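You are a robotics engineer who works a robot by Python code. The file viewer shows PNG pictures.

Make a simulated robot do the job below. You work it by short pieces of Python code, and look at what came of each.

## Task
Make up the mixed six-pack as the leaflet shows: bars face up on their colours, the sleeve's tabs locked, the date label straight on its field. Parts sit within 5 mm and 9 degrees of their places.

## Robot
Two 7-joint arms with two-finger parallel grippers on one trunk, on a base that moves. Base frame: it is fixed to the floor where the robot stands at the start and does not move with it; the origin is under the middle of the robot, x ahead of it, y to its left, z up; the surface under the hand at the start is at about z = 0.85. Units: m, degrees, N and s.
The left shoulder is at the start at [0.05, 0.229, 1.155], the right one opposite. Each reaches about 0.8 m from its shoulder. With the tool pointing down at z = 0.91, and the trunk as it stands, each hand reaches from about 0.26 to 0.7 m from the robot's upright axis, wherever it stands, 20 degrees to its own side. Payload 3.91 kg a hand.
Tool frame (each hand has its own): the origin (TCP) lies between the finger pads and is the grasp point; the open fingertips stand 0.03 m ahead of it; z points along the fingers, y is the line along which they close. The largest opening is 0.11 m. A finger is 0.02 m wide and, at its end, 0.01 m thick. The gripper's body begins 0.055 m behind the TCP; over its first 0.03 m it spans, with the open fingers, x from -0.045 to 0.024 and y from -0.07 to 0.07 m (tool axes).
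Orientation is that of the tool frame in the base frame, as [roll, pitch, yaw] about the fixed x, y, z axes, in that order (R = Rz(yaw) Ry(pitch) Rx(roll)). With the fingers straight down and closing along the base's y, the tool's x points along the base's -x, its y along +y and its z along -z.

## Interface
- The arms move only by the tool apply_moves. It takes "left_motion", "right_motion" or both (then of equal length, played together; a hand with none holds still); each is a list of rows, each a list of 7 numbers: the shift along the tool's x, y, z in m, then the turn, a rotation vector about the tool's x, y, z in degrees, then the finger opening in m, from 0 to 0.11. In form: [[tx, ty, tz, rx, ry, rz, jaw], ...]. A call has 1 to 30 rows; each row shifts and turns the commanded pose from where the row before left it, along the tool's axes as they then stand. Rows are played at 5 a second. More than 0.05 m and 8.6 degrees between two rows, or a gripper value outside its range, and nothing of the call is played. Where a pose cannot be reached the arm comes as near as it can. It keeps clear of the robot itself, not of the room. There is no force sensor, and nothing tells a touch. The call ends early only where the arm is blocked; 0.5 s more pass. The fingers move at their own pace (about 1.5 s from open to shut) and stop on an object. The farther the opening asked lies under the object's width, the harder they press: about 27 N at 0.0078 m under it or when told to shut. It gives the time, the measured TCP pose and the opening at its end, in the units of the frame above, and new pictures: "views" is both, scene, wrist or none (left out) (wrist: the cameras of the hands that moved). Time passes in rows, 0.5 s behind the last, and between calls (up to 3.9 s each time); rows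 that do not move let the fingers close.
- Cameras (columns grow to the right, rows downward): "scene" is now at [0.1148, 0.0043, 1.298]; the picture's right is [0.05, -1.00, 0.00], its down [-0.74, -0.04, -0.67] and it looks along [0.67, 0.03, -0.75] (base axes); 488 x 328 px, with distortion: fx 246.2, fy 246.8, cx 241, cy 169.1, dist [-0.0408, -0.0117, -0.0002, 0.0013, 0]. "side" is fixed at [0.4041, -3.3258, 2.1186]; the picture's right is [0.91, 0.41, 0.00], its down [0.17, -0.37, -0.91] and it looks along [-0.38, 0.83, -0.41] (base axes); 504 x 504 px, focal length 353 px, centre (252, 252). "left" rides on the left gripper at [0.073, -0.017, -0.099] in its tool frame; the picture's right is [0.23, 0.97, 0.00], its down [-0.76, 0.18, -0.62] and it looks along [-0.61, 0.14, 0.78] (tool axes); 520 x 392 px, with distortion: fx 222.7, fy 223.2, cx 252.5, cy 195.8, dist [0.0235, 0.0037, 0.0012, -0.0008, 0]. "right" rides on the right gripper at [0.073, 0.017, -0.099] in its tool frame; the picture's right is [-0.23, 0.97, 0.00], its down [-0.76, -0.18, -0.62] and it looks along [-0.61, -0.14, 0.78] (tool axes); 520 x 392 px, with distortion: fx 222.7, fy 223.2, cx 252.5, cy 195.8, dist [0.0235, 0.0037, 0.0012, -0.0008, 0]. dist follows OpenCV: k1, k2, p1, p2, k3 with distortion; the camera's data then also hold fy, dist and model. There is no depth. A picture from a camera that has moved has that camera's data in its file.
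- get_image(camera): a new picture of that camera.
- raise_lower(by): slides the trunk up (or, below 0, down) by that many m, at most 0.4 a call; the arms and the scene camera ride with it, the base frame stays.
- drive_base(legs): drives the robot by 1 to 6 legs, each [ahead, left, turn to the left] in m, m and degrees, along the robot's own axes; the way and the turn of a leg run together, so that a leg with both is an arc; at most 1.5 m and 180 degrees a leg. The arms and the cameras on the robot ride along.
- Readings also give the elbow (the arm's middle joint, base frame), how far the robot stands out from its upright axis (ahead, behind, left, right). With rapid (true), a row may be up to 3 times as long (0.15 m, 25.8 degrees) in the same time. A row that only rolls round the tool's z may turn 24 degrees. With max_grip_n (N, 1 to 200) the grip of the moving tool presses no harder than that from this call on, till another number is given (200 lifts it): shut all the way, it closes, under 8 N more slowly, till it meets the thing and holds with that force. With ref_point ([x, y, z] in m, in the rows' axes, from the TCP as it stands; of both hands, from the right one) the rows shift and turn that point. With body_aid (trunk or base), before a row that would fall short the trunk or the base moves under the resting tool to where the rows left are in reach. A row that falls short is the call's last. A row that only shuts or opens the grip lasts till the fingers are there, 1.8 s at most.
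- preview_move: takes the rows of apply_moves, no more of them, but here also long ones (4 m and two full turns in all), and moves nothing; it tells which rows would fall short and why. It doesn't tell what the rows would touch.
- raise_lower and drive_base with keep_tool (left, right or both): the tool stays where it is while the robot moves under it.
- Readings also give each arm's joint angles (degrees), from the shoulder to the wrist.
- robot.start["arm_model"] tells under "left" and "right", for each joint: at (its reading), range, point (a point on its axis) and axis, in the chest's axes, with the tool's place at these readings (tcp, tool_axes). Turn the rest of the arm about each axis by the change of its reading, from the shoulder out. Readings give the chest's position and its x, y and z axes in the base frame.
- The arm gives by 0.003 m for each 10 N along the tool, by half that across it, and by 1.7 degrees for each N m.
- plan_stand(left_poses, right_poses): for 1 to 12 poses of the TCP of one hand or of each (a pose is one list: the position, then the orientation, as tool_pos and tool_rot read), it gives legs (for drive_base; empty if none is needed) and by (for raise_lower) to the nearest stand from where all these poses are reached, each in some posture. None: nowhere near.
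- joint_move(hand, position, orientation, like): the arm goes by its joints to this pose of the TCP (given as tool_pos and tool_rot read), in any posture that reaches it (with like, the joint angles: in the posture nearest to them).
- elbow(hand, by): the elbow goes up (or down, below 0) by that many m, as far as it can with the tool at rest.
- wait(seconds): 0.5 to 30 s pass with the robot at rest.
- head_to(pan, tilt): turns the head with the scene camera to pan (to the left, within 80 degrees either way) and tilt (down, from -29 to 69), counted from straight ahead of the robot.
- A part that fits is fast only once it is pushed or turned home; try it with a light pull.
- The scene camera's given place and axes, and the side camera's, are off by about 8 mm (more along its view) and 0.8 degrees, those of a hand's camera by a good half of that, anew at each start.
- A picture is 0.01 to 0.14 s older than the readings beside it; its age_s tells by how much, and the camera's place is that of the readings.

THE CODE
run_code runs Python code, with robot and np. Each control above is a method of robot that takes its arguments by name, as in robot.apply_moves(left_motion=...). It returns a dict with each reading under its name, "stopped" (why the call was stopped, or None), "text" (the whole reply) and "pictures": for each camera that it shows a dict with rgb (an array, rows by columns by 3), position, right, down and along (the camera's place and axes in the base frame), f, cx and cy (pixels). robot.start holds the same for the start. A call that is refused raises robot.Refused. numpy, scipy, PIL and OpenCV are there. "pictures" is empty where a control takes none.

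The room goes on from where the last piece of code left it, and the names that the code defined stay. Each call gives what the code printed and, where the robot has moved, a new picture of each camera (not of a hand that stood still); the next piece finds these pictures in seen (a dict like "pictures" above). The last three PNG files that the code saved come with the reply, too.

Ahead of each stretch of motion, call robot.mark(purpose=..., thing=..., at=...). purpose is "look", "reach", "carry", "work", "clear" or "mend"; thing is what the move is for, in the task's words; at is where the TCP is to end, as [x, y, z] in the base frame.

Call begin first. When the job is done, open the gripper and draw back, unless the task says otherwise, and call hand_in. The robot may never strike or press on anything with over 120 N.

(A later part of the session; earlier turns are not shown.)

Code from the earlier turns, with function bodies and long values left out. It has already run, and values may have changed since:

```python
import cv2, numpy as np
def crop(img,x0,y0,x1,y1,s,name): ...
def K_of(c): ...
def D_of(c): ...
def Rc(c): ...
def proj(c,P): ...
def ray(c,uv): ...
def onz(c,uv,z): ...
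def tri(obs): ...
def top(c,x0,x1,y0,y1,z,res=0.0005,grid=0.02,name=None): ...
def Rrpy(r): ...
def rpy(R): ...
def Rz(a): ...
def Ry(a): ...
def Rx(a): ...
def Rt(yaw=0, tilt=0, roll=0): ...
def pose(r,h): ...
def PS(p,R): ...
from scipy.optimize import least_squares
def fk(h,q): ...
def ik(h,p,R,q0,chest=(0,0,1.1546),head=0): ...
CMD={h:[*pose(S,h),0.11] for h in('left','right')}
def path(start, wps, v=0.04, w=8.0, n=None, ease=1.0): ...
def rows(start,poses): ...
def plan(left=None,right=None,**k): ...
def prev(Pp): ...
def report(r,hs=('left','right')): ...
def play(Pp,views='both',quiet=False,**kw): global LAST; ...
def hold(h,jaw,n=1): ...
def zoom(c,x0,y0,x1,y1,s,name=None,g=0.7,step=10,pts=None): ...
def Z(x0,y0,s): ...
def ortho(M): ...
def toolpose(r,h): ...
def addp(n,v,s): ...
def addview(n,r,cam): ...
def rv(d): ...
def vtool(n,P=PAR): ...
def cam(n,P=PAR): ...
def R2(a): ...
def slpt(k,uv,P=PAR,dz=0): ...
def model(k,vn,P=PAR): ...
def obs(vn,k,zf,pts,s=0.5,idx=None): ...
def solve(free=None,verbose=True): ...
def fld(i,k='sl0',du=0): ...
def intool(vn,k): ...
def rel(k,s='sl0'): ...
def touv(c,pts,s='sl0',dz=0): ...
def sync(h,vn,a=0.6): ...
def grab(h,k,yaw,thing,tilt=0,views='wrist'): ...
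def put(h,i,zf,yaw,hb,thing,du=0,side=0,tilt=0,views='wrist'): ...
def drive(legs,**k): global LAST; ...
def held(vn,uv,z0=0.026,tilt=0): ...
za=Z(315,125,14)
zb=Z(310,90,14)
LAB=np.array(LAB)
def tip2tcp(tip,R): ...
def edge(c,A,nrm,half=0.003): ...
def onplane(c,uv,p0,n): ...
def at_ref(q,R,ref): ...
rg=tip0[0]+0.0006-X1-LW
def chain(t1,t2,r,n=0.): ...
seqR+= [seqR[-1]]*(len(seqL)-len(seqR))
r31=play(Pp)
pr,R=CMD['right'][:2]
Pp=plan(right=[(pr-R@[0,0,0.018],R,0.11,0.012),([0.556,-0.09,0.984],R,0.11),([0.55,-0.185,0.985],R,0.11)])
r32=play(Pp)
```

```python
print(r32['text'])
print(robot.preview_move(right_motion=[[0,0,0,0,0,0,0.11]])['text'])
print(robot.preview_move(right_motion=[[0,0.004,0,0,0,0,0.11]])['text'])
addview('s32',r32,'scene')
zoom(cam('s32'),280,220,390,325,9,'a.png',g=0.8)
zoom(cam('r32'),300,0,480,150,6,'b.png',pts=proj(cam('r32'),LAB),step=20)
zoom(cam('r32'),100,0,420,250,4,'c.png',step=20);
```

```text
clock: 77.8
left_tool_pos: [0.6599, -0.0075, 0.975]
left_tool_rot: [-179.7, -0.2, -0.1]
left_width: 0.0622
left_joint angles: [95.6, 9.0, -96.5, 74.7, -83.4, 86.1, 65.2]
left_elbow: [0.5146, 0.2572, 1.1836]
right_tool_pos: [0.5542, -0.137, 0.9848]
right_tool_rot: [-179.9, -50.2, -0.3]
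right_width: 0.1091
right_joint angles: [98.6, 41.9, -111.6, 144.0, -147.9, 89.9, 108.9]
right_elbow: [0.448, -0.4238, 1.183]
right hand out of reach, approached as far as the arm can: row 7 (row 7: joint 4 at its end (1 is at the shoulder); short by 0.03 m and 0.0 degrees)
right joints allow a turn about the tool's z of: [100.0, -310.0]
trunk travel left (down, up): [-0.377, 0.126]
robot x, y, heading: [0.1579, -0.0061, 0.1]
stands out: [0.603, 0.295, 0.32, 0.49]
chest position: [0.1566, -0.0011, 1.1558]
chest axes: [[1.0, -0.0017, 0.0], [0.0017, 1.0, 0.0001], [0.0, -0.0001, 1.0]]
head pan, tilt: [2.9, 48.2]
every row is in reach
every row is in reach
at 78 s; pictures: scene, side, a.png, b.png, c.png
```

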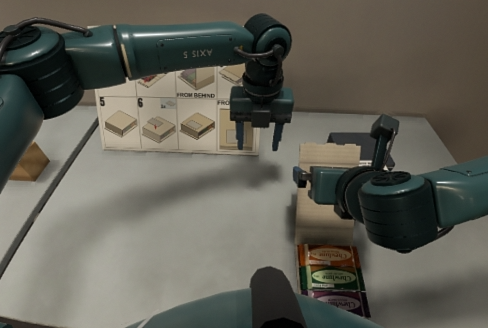

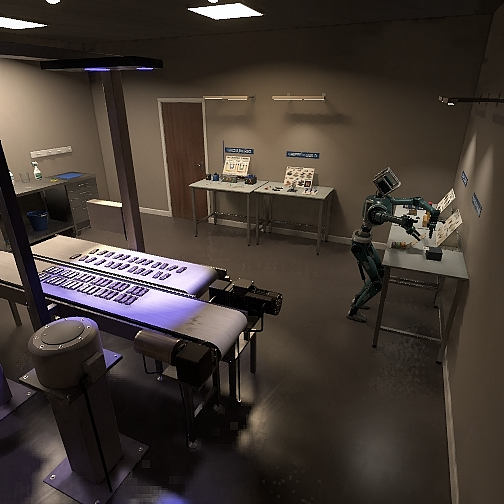

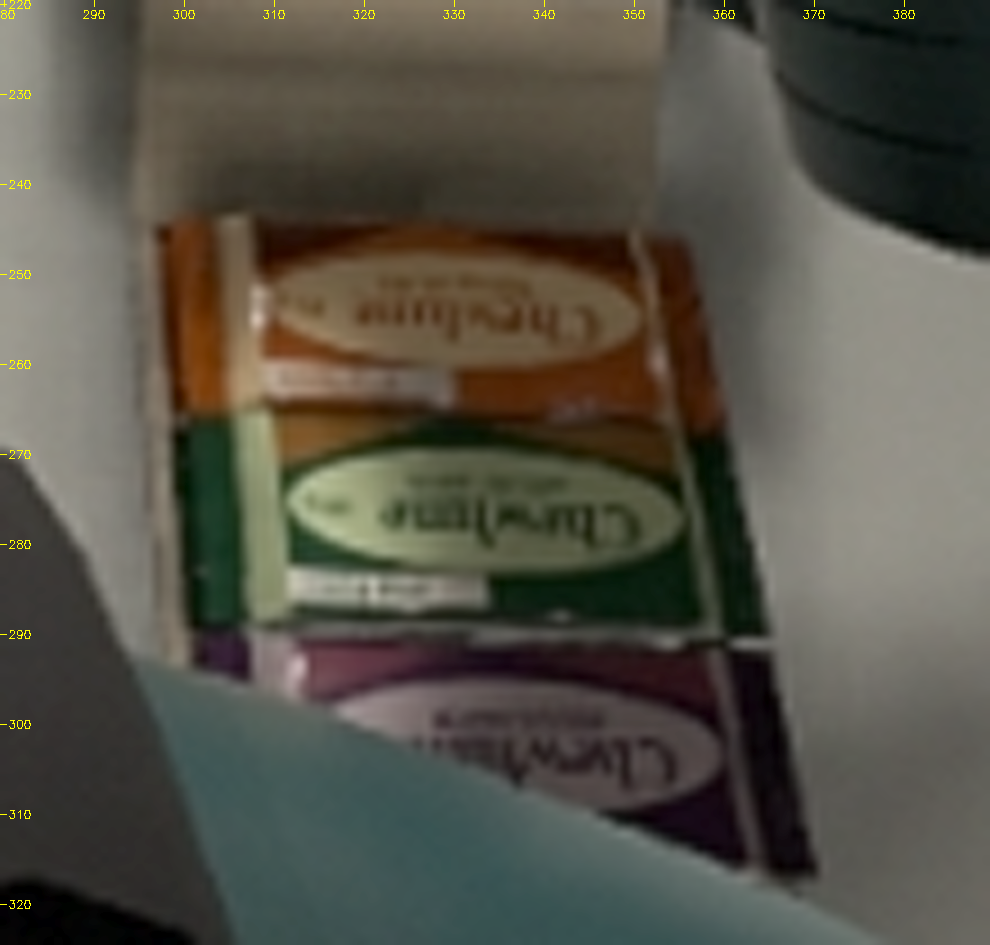

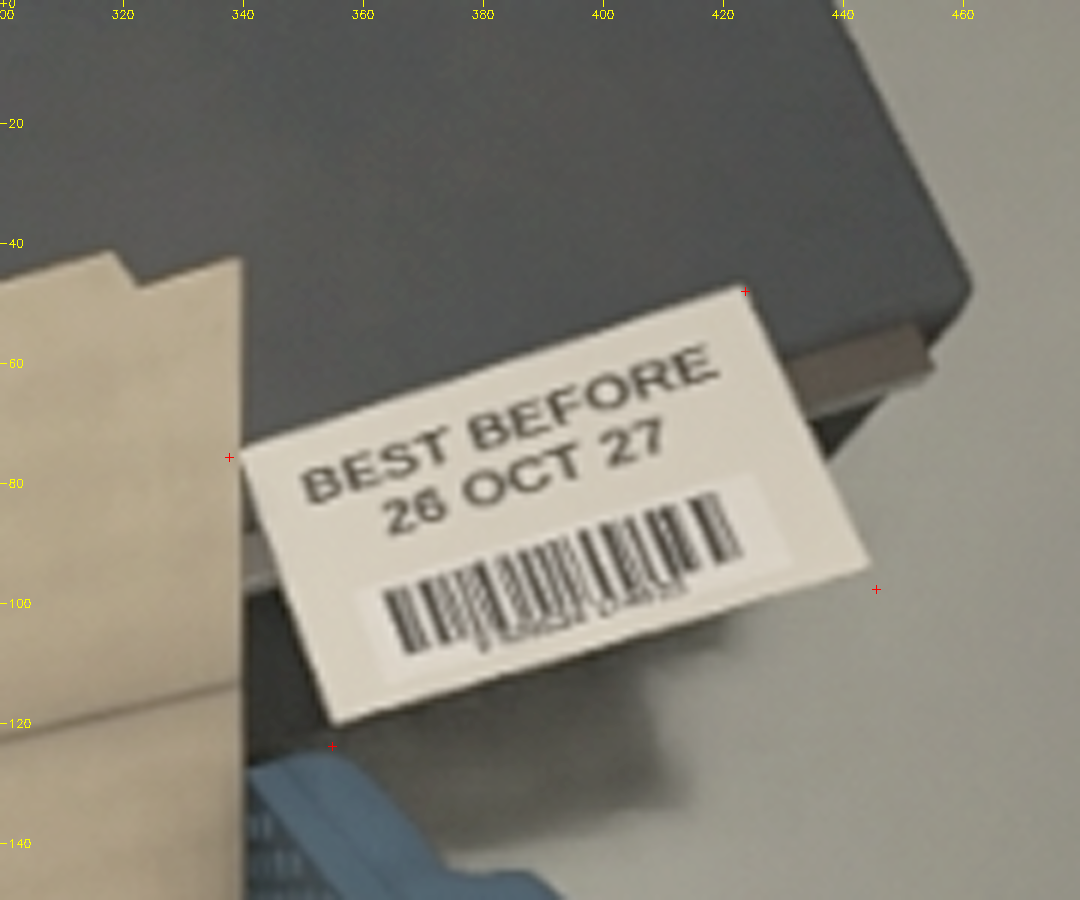

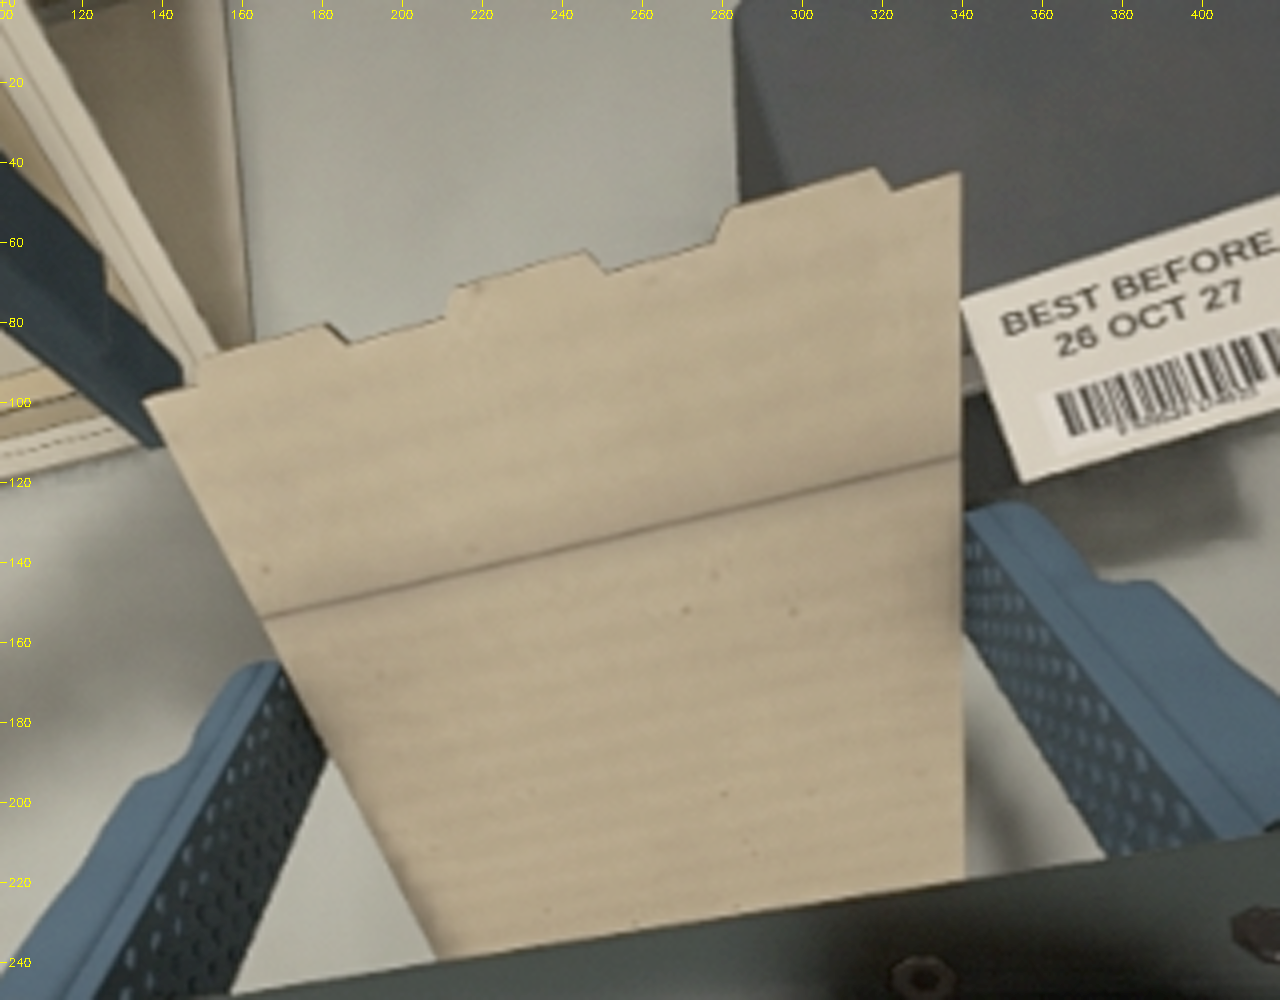

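```python
z=Z(280,220,9); c=cam('s32')
print('T2/H2/C2 fins',onz(c,[z(178,220),z(692,241),z(190,418),z(727,436),z(207,620),z(772,637),z(820,877)],0.8755))
p,R=toolpose(r32,'right'); tip=p+R@[0,0,0.03]; c2=tip-R[:,0]*rg-R[:,2]*0.0012; print('tip',tip,'crease2',c2, proj(c,[c2+[0,0.055,0],c2-[0,0.055,0]]),z(140,60),z(665,75))
print('base left edge',onz(c,[z(132,210),z(157,640)],0.8515))
c=cam('s18'); 
addview('s31',r31,'scene'); z=Z(200,100,6); print('before',onz(cam('s31'),[z(170,785),z(497,797),z(163,900),z(505,910)],0.8755))
zl=Z(180,60,7); zq=Z(300,0,6); LAB=[]
for a,b,c_,d in zip([(386,156),(1037,320),(875,701),(320,580)],[(527,497),(945,497),(1068,728),(633,735)],[(393,372),(755,372),(842,534),(468,537)],[(238,450),(742,283),(872,566),(335,724)]):
    p,e=tri([(cam('r17'),zl(*a)),(cam('s18'),za(*b)),(cam('s0'),zb(*c_)),(cam('r32'),zq(*d))]); LAB.append(p); print(p,e)
LAB=np.array(LAB)
```

```text
T2/H2/C2 fins [[ 0.4754 -0.0897  0.8755]
 [ 0.4754 -0.1956  0.8755]
 [ 0.4344 -0.0879  0.8755]
 [ 0.435  -0.1925  0.8755]
 [ 0.397  -0.0873  0.8755]
 [ 0.3977 -0.1916  0.8755]
 [ 0.3575 -0.1899  0.8755]]
tip [ 0.5766 -0.1366  0.9656] crease2 [ 0.5099 -0.1362  0.8874] [[294.1609 224.0832]
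 [351.8812 226.4469]] [295.1111 226.2222] [353.4444 227.8889]
base left edge [[ 0.4887 -0.0854  0.8515]
 [ 0.3999 -0.0826  0.8515]]
before [[ 0.497   0.045   0.8755]
 [ 0.4983 -0.0598  0.8755]
 [ 0.4584  0.0438  0.8755]
 [ 0.4606 -0.0601  0.8755]]
[ 0.6523 -0.2147  0.925 ] [array([ 0.2, -0.2]), array([ 0.1, -0.1]), array([ 0.2, -0. ]), array([-1.1,  0.8])]
[ 0.6564 -0.2814  0.9251] [array([1.1, 0.5]), array([ 0. , -0.3]), array([-0.5,  0.1]), array([0.3, 0.9])]
[ 0.6119 -0.2854  0.9232] [array([1.5, 0.2]), array([-0.3, -0.6]), array([-0.4, -0.1]), array([0.5, 2.6])]
[ 0.6075 -0.2188  0.9228] [array([1.4, 0.2]), array([-0.5, -0.7]), array([ 0.1, -0.2]), array([-0.3,  2.5])]
at 78 s; pictures: none, as the robot has not moved
```

```python
p,R=toolpose(r32,'right'); Rr=Rt(-180.15,-50); CMD['right']=[p,R,0.11]
t=np.array([0.5809,-0.0075,0.9668])
Pp=plan(right=[([0.566,-0.118,0.9685],Rr,0.11,0.012),([0.578,-0.04,0.9668],Rr,0.11,0.024),(t,Rr,0.11,0.018)])
txt=robot.preview_move(right_motion=rows(CMD['right'],Pp['right']))['text']; print(len(Pp['right']),txt); assert 'every row' in txt
robot.mark(purpose='mend',thing='sleeve (slide it back to its place)',at=list(map(float,t)))
r33=play(Pp)
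r34=play(hold('right',0.11),max_grip_n=200)
print(r34['text'])
```

```text
9 every row is in reach
t 80.1 stopped None chest [0.1582, 0.0002, 1.1586]
right [ 0.5809 -0.0096  0.9656] err mm [ 0.  -2.1 -1.2] deg [-0.06  0.4  -0.03] w 0.1091 q [91.9, 14.7, -105.8, 123.2, -143.3, 95.1, 112.9] elb [0.5126, -0.2894, 1.1614]
t 80.4 stopped None chest [0.1582, 0.0003, 1.1586]
right [ 0.5809 -0.0095  0.9657] err mm [ 0.  -2.  -1.1] deg [-0.06  0.3  -0.03] w 0.1091 q [91.9, 14.7, -105.8, 123.2, -143.3, 95.1, 112.8] elb [0.5126, -0.2894, 1.1614]
clock: 80.4
left_tool_pos: [0.6603, -0.0063, 0.9739]
left_tool_rot: [-179.7, -0.2, -0.1]
left_width: 0.0622
left_joint angles: [95.4, 8.9, -96.7, 74.7, -83.6, 85.9, 65.2]
left_elbow: [0.5183, 0.2587, 1.1822]
right_tool_pos: [0.5809, -0.0095, 0.9657]
right_tool_rot: [179.9, -49.7, -0.1]
right_width: 0.1091
right_joint angles: [91.9, 14.7, -105.8, 123.2, -143.3, 95.1, 112.8]
right_elbow: [0.5126, -0.2894, 1.1614]
right joints allow a turn about the tool's z of: [80.0, -220.0]
trunk travel left (down, up): [-0.377, 0.126]
robot x, y, heading: [0.1579, -0.0061, 0.1]
stands out: [0.603, 0.295, 0.32, 0.353]
chest position: [0.1582, 0.0003, 1.1586]
chest axes: [[1.0, -0.0017, -0.0001], [0.0017, 1.0, 0.0], [0.0001, 0.0, 1.0]]
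head pan, tilt: [2.9, 48.2]
at 80 s; pictures: scene, right, side
```

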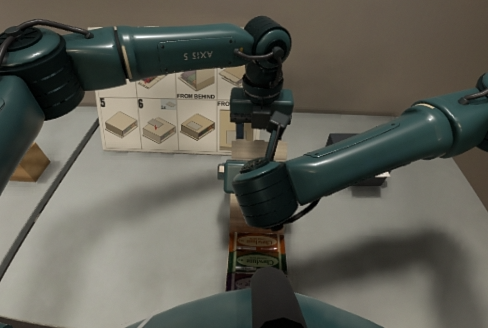

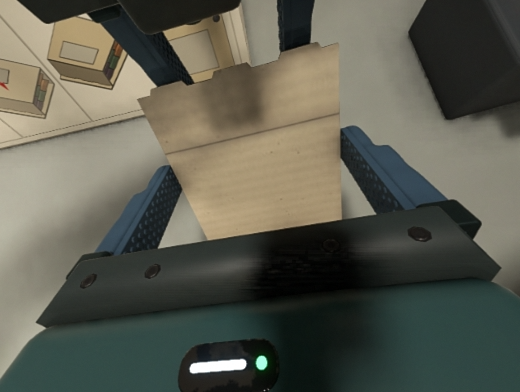

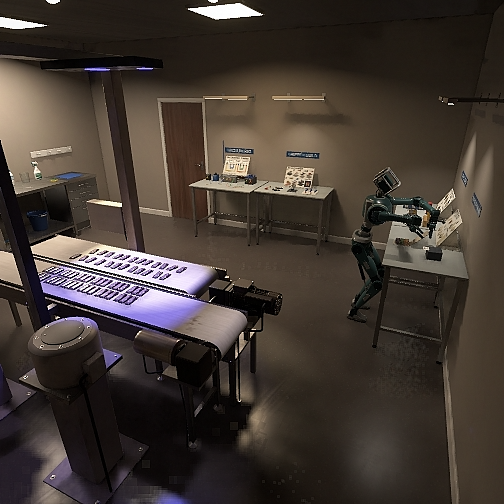

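```python
robot.mark(purpose='mend',thing="sleeve's lid panel (let go of it)",at=list(map(float,CMD['right'][0])))
r35=play(hold('right',0.0),views='wrist',max_grip_n=1)
r36=play(hold('right',0.11),views='wrist')
def dif(a,b,name,box=(100,0,420,250),s=3):
    x0,y0,x1,y1=box; A=a['rgb'].astype(float);B=b['rgb'].astype(float)
    d=np.clip(128+(B-A)*2,0,255).astype(np.uint8); zoom(np.hstack([b['rgb'][y0:y1,x0:x1],d[y0:y1,x0:x1]]),0,0,2*(x1-x0),y1-y0,s,name,g=1,step=1000)
dif(r34['pictures']['right'],r36['pictures']['right'],'a.png')
```

```text
t 81.2 stopped None chest [0.1582, 0.0003, 1.1586]
right [ 0.5811 -0.0094  0.9655] err mm [ 0.2 -1.9 -1.3] deg [-0.06  0.3   0.07] w 0.1094 q [91.9, 14.7, -105.8, 123.1, -143.3, 95.0, 112.8] elb [0.5126, -0.2894, 1.1614]
t 81.6 stopped None chest [0.1583, 0.0003, 1.1586]
right [ 0.5812 -0.008   0.9671] err mm [ 0.3 -0.5  0.3] deg [-0.06  0.3   0.07] w 0.11 q [91.9, 14.7, -105.6, 123.1, -143.1, 95.0, 112.7] elb [0.5145, -0.2923, 1.1631]
at 82 s; pictures: scene, side, a.png
```

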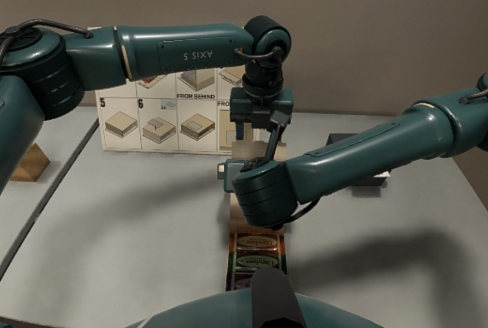

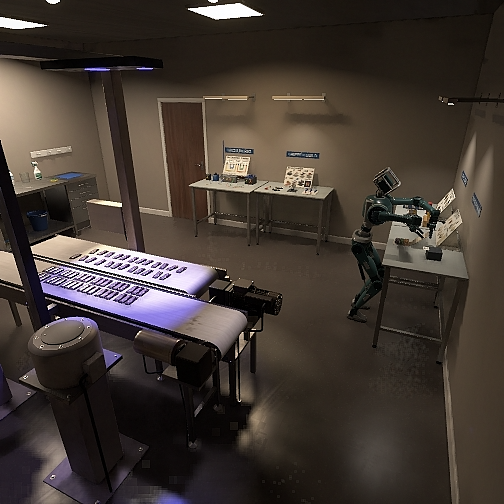

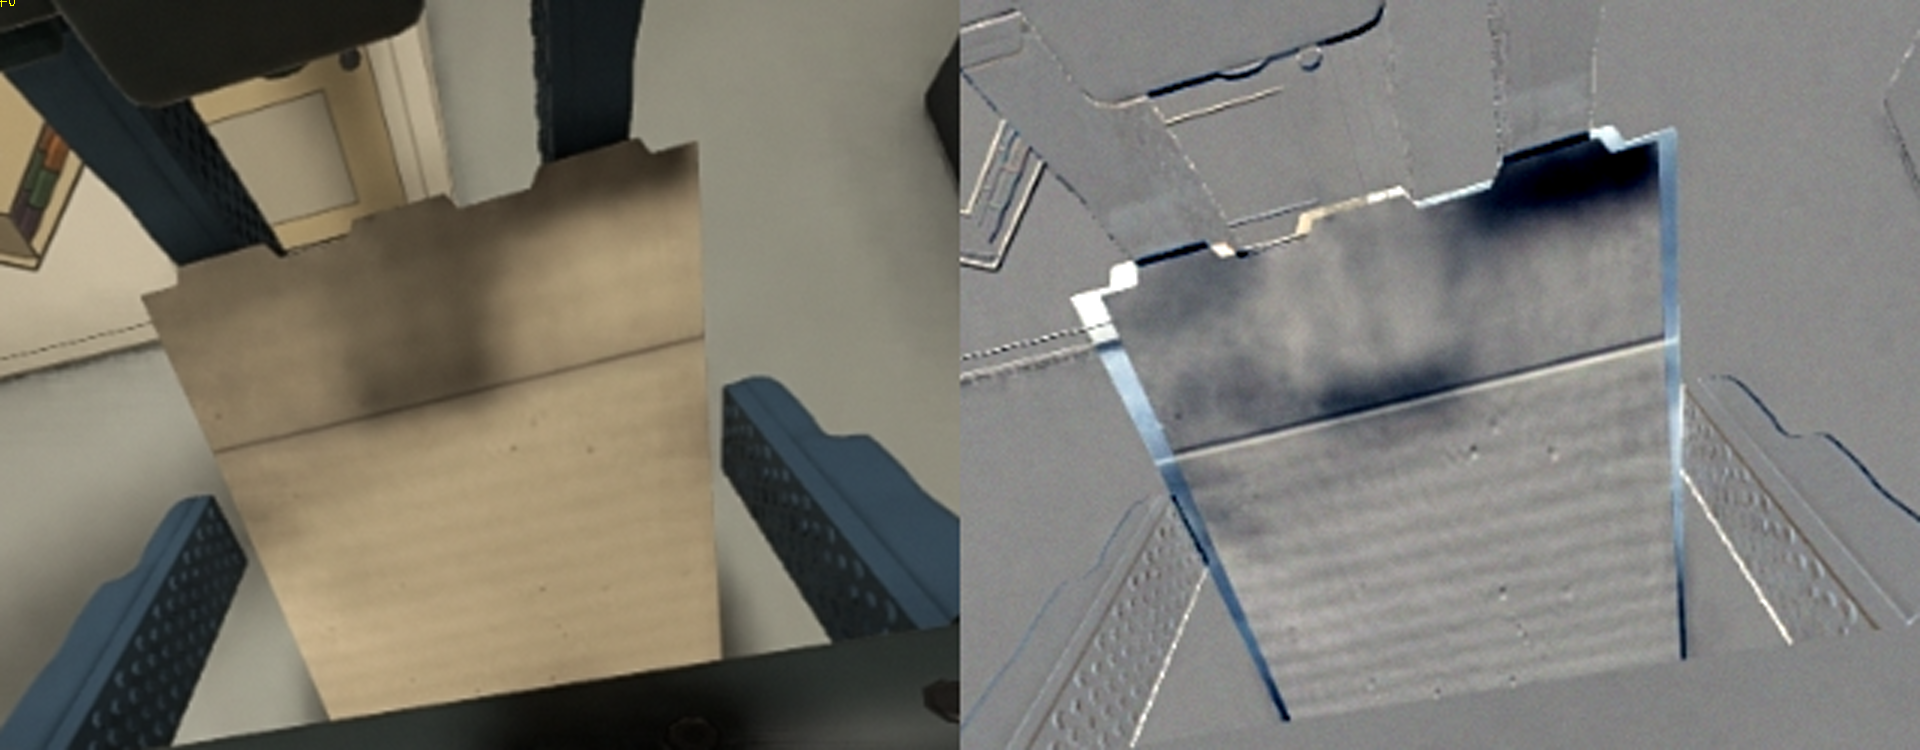

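```python
def go(Pp,**k):
    txt=robot.preview_move(**{h+'_motion':rows(CMD[h],p[:30]) for h,p in Pp.items()})['text']
    assert 'every row is in reach' in txt, txt
    print({h:len(p) for h,p in Pp.items()}); return play(Pp,**k)
pr,R=CMD['right'][:2]
Pp=plan(right=[(pr-R@[0,0,0.008]+[0,-0.003,0],R,0.11,0.008),([0.576,-0.09,0.978],R,0.11),([0.581,-0.145,0.983],R,0.11),([0.598,-0.19,0.988],R,0.11,0.03)])
robot.mark(purpose='clear',thing="sleeve's lid panel",at=[0.598,-0.19,0.988])
r37=go(Pp)
addview('r37',r37,'right'); addview('s37',r37,'scene')
zoom(cam('s37'),205,110,310,300,6,'a.png',g=0.8)
zoom(cam('r37'),0,0,260,320,4,'b.png',step=20);
```

```text
{'right': 8}
t 83.7 stopped None chest [0.1579, 0.0001, 1.1562]
right [ 0.597  -0.1894  0.9885] err mm [-1.   0.6  0.5] deg [-0.06  0.3   0.07] w 0.11 q [100.8, 55.8, -112.6, 138.8, -147.6, 75.7, 95.7] elb [0.3907, -0.475, 1.1845]
at 84 s; pictures: scene, right, side, a.png, b.png
```

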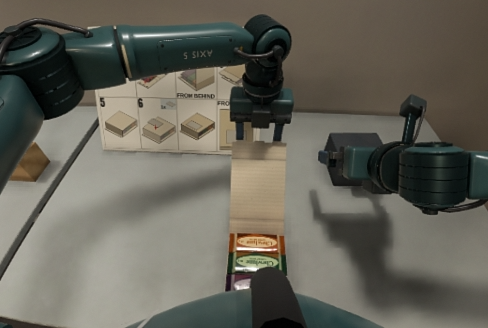

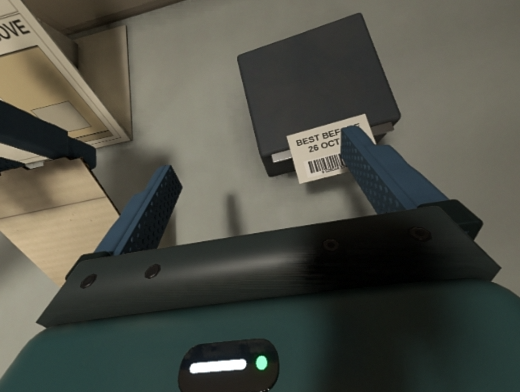

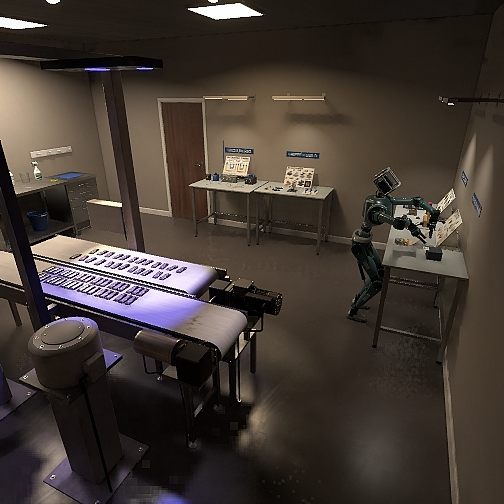

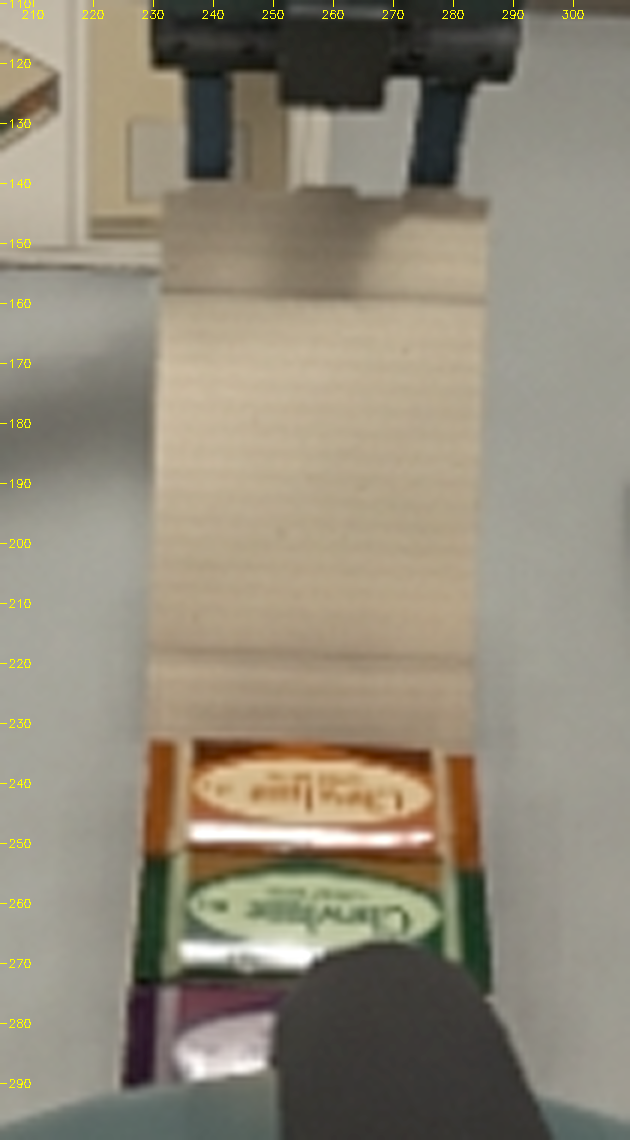

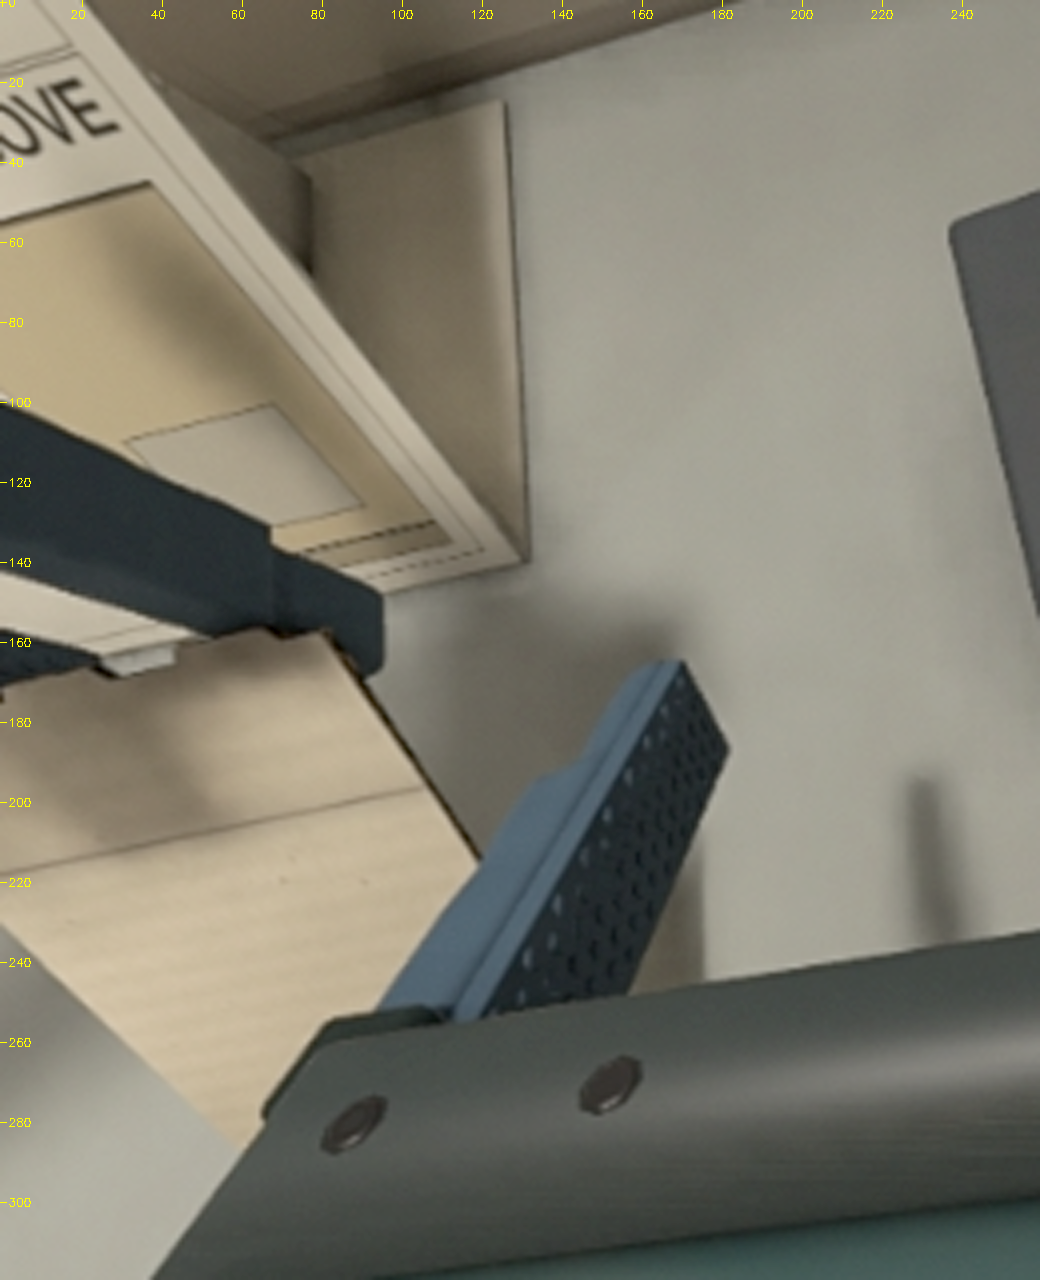

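```python
def pair(c,l,r,w=0.1094,extra=None):
    def f(x):
        e=[(proj(c,[[x[0],x[1]+w/2,x[2]],[x[0],x[1]-w/2,x[2]]])-[l,r]).ravel()]
        if extra: e.append(2*(proj(extra[0],[x[0],x[1]-w/2,x[2]])[0]-extra[1]))
        return np.concatenate(e)
    s=least_squares(f,[0.55,-0.01,0.9]); return s.x.round(4),s.fun.round(1)
z=Z(205,110,6); zr=Z(0,0,4); c=cam('s37'); cr=cam('r37')
print('flap end',pair(c,z(162,192),z(489,201),extra=(cr,zr(322,633))))
print('crease3',pair(c,z(158,292),z(486,300),extra=(cr,zr(424,788))))
print('crease2',pair(c,z(149,651),z(474,657)))
print('fins',onz(c,[z(150,741),z(473,755),z(143,855),z(481,868),z(130,984),z(490,995)],0.8755))
print('tips',toolpose(r37,'left')[0]-[0,0,0.03])
```

```text
flap end (array([ 0.6478, -0.0075,  0.9736]), array([-0.1, -1.8, -0.7, -1.3,  0.3,  0.4]))
crease3 (array([ 0.6223, -0.0074,  0.951 ]), array([-0.2, -1.8, -0.9, -1. ,  0.4,  0.4]))
crease2 (array([ 0.529 , -0.0099,  0.8703]), array([ 0. , -0.8, -0. ,  0.7]))
fins [[ 0.4916  0.0413  0.8755]
 [ 0.4921 -0.0614  0.8755]
 [ 0.4539  0.0404  0.8755]
 [ 0.4551 -0.0616  0.8755]
 [ 0.4154  0.0409  0.8755]
 [ 0.4176 -0.0619  0.8755]]
tips [ 0.6606 -0.0062  0.9443]
at 84 s; pictures: none, as the robot has not moved
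```

```python
X1=0.4967; YC=-0.0095
sync('left','l31',0.0)
RL=Rt(180.4,0)
def E2tcp(x,z_,y=None,R=None):
    R=RL if R is None else R; return np.array([x,YC if y is None else y,z_])-R@[-0.01,0,0.03]
w=[(E2tcp(0.615,0.971),RL,0.062,0.022),(E2tcp(0.5865,0.982),RL,0.062,0.026),(E2tcp(0.546,0.987),RL,0.062,0.028)]
for t1,th in [(75,90),(84,102),(90,115)]:
    q=chain(t1,th-t1,0.10,-0.001); w.append((E2tcp(q[0],q[2]),RL,0.062,0.026)); print(q)
Pp=plan(left=w)
robot.mark(purpose='work',thing='sleeve (fold up the back wall)',at=list(map(float,w[-1][0])))
r38=go(Pp)
addview('l38',r38,'left'); addview('s38',r38,'scene')
zoom(cam('s38'),200,130,320,310,6,'a.png',g=0.8)
zoom(cam('l38'),100,0,420,250,4,'b.png',step=20);
```

```text
left off mm [-0.3 -0.1 -0.2] [ 0.24 -0.25 -0.09]
[0.5071 0.     0.9863]
[0.4807 0.     0.9853]
[0.4553 0.     0.9786]
{'left': 10}
t 86.1 stopped None chest [0.1577, -0.0001, 1.1562]
left [ 0.4648 -0.008   1.0105] err mm [-0.5  1.4  1.9] deg [0.3 0.  0. ] w 0.0619 q [101.9, 14.8, -92.0, 117.0, -79.3, 86.1, 102.2] elb [0.5087, 0.284, 1.2185]
at 86 s; pictures: scene, left, side, a.png, b.png
```

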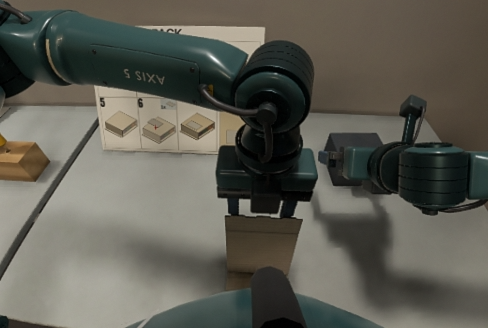

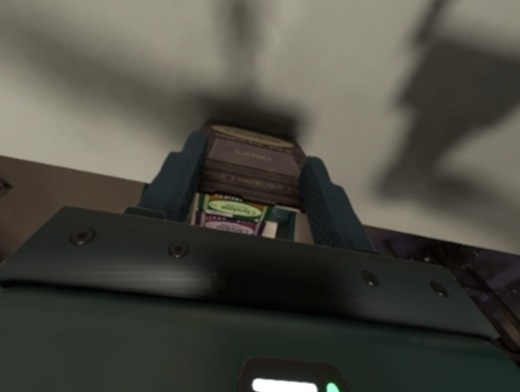

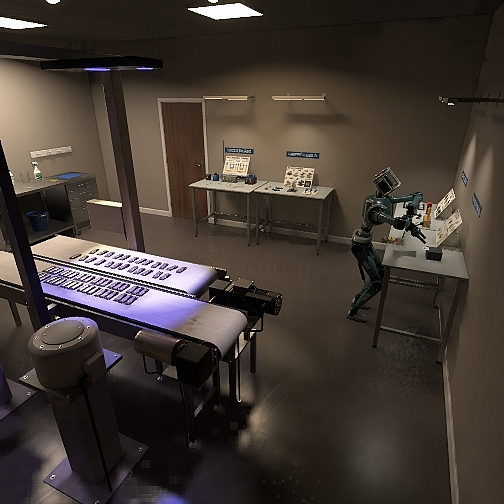

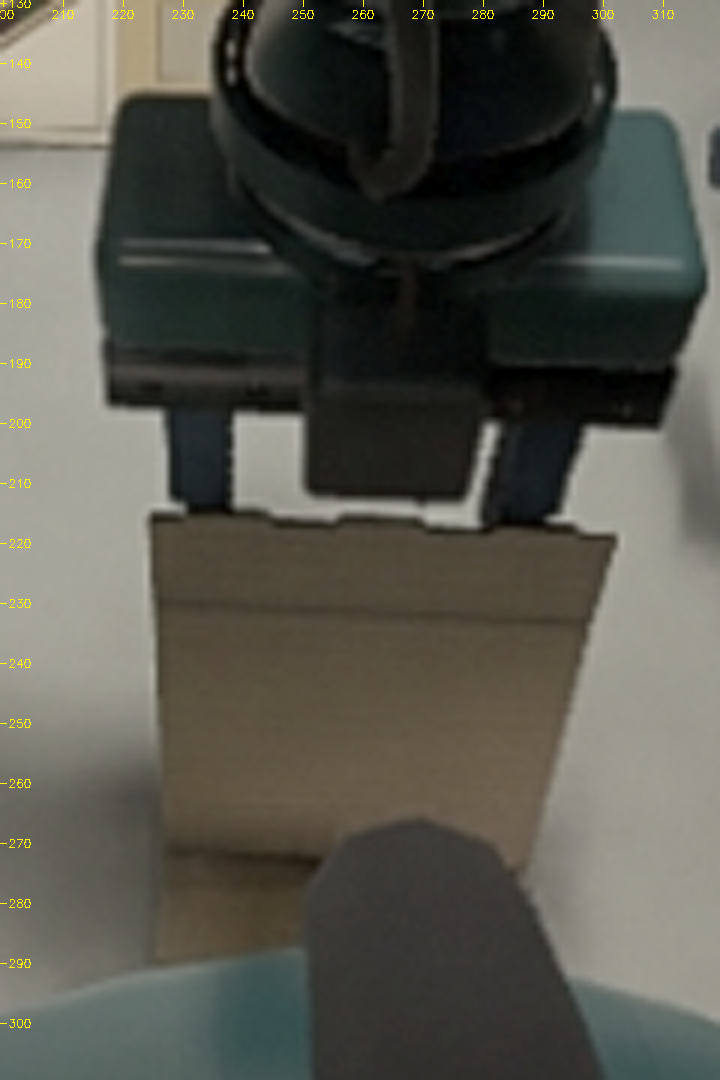

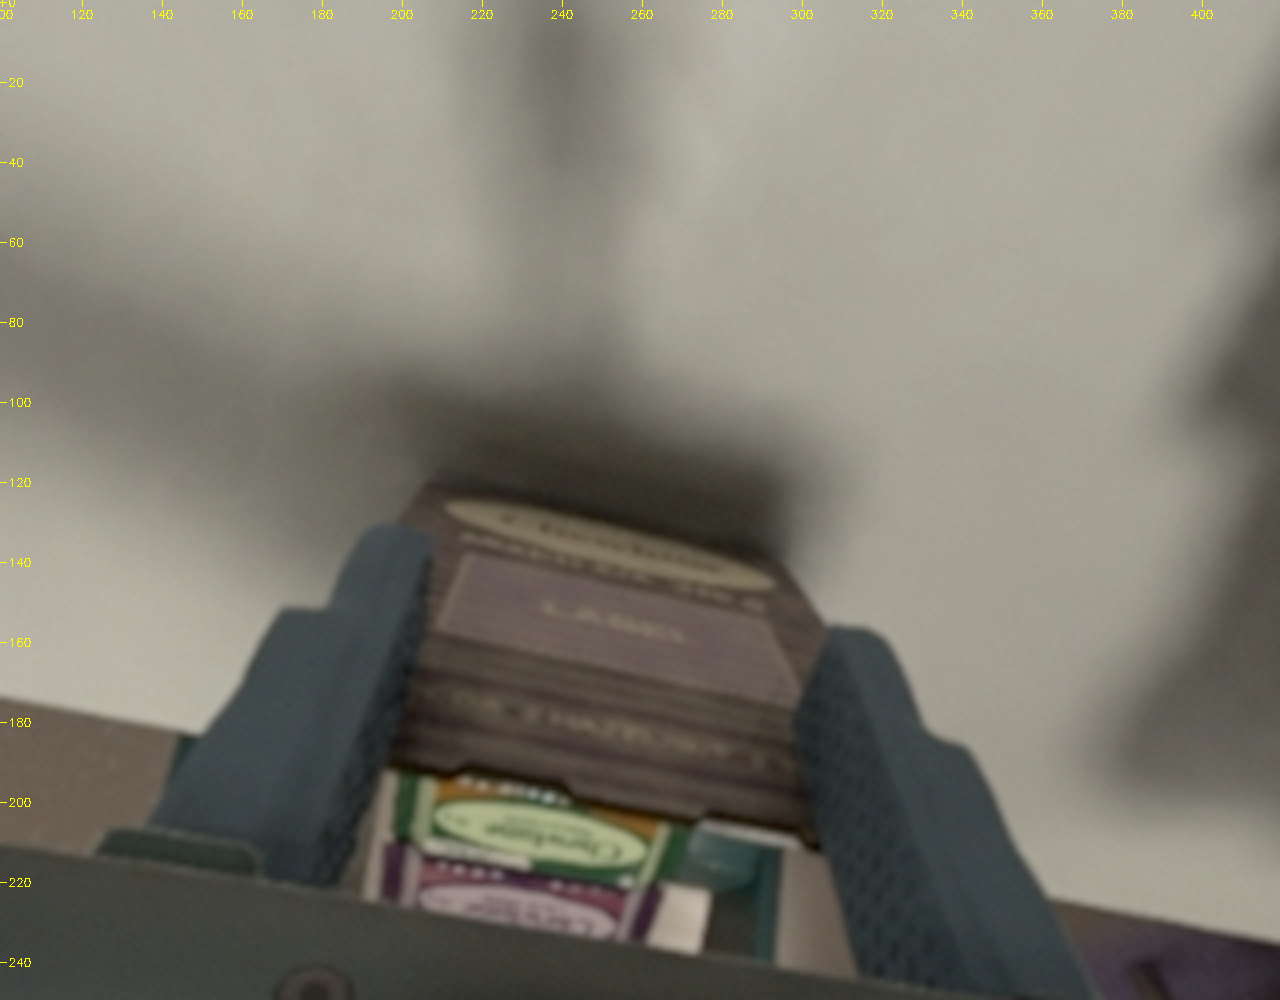

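```python
z=Z(200,130,6); c=cam('s38'); cl=cam('l38'); zl4=Z(100,0,4)
print('flap end',pair(c,z(151,514),z(616,537)))
print('crease3',pair(c,z(157,603),z(588,624)))
print('crease2',pair(c,z(166,852),z(528,868)), pair(cl,zl4(430,482),zl4(778,552)))
print('bars',onz(cl,[zl4(392,838),zl4(668,884),zl4(382,846),zl4(661,891)],0.8755))
print('edge',onz(cl,[zl4(0,696),zl4(200,735),zl4(1040,900),zl4(1279,945)],0.85))
zoom(cl,170,180,310,260,9,'a.png')
zoom(seen['side'],365,200,440,265,14,'b.png',g=0.9);
```

```text
flap end (array([ 0.4528, -0.0141,  1.0037]), array([-0. ,  0.2,  0. , -0.2]))
crease3 (array([ 0.4502, -0.014 ,  0.9651]), array([-0. ,  0.1,  0. , -0.1]))
crease2 (array([ 0.4273, -0.0136,  0.8518]), array([ 0. , -0.2, -0. ,  0.2])) (array([ 0.4269, -0.0119,  0.8411]), array([ 0.4, -1.5, -0.4,  1.6]))
bars [[ 0.3095  0.0379  0.8755]
 [ 0.3113 -0.0623  0.8755]
 [ 0.3048  0.0411  0.8755]
 [ 0.3072 -0.0608  0.8755]]
edge [[ 0.3186  0.1764  0.85  ]
 [ 0.318   0.1113  0.85  ]
 [ 0.3157 -0.2196  0.85  ]
 [ 0.3163 -0.3286  0.85  ]]
at 86 s; pictures: a.png, b.png
```

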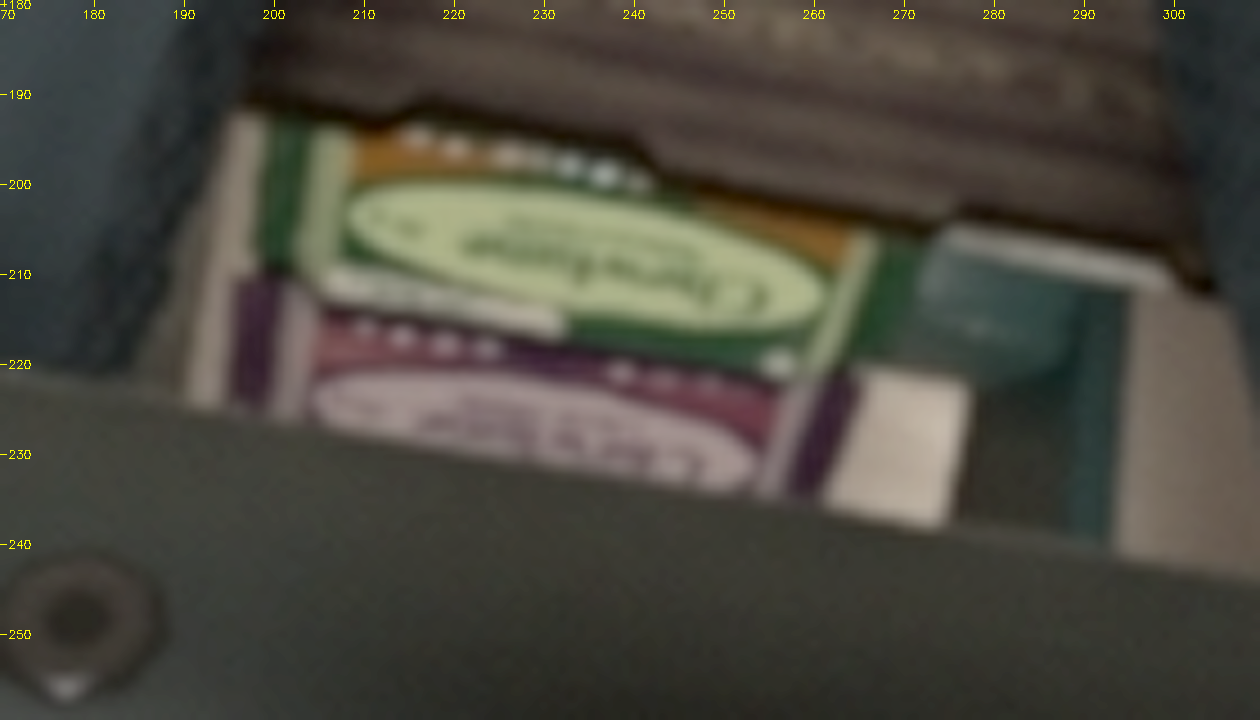

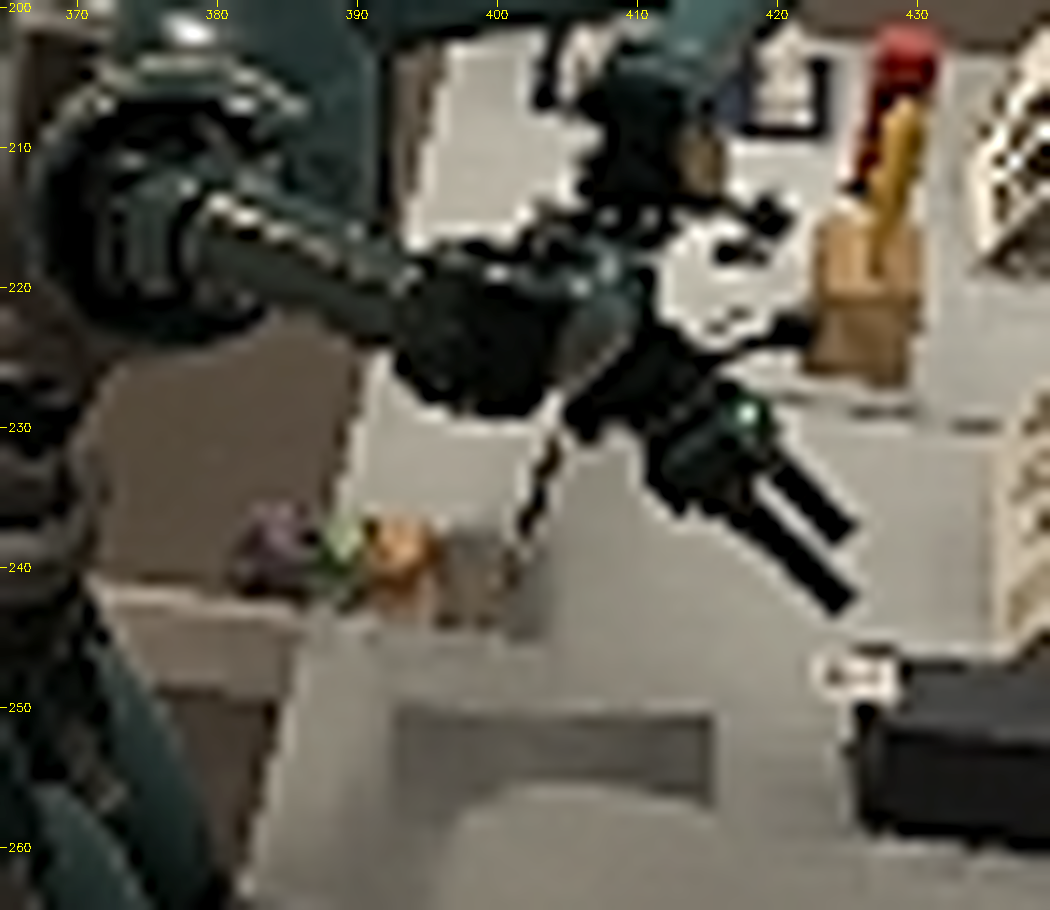

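```python
p=CMD['left'][0]
seq=[(p+[a/1000,0,-h/1000],RL,0.062) for a,h in [(2,0),(7,0.3),(15,1.2),(25,2.7),(37,4.7),(49,7),(60,9),(68,10.5),(72,11)]]
robot.mark(purpose='mend',thing='sleeve (take the push off it)',at=list(map(float,seq[-1][0])))
r39=go({'left':seq})
addview('l39',r39,'left'); addview('s39',r39,'scene')
zoom(cam('s39'),200,130,320,310,6,'a.png',g=0.8)
zoom(cam('l39'),100,0,420,250,4,'b.png',step=20)
zoom(robot.get_image(camera='side')['pictures']['side'],365,200,440,265,14,'c.png',g=0.9);
```

```text
{'left': 9}
t 88.3 stopped None chest [0.1573, 0.001, 1.158]
left [ 0.5372 -0.0099  0.9963] err mm [-0.1 -0.5 -1.3] deg [ 0.2 -0.1 -0.1] w 0.0618 q [99.5, 14.9, -94.8, 103.8, -81.6, 85.7, 88.5] elb [0.5062, 0.2894, 1.2081]
at 88 s; pictures: scene, left, side, a.png, b.png, c.png
```

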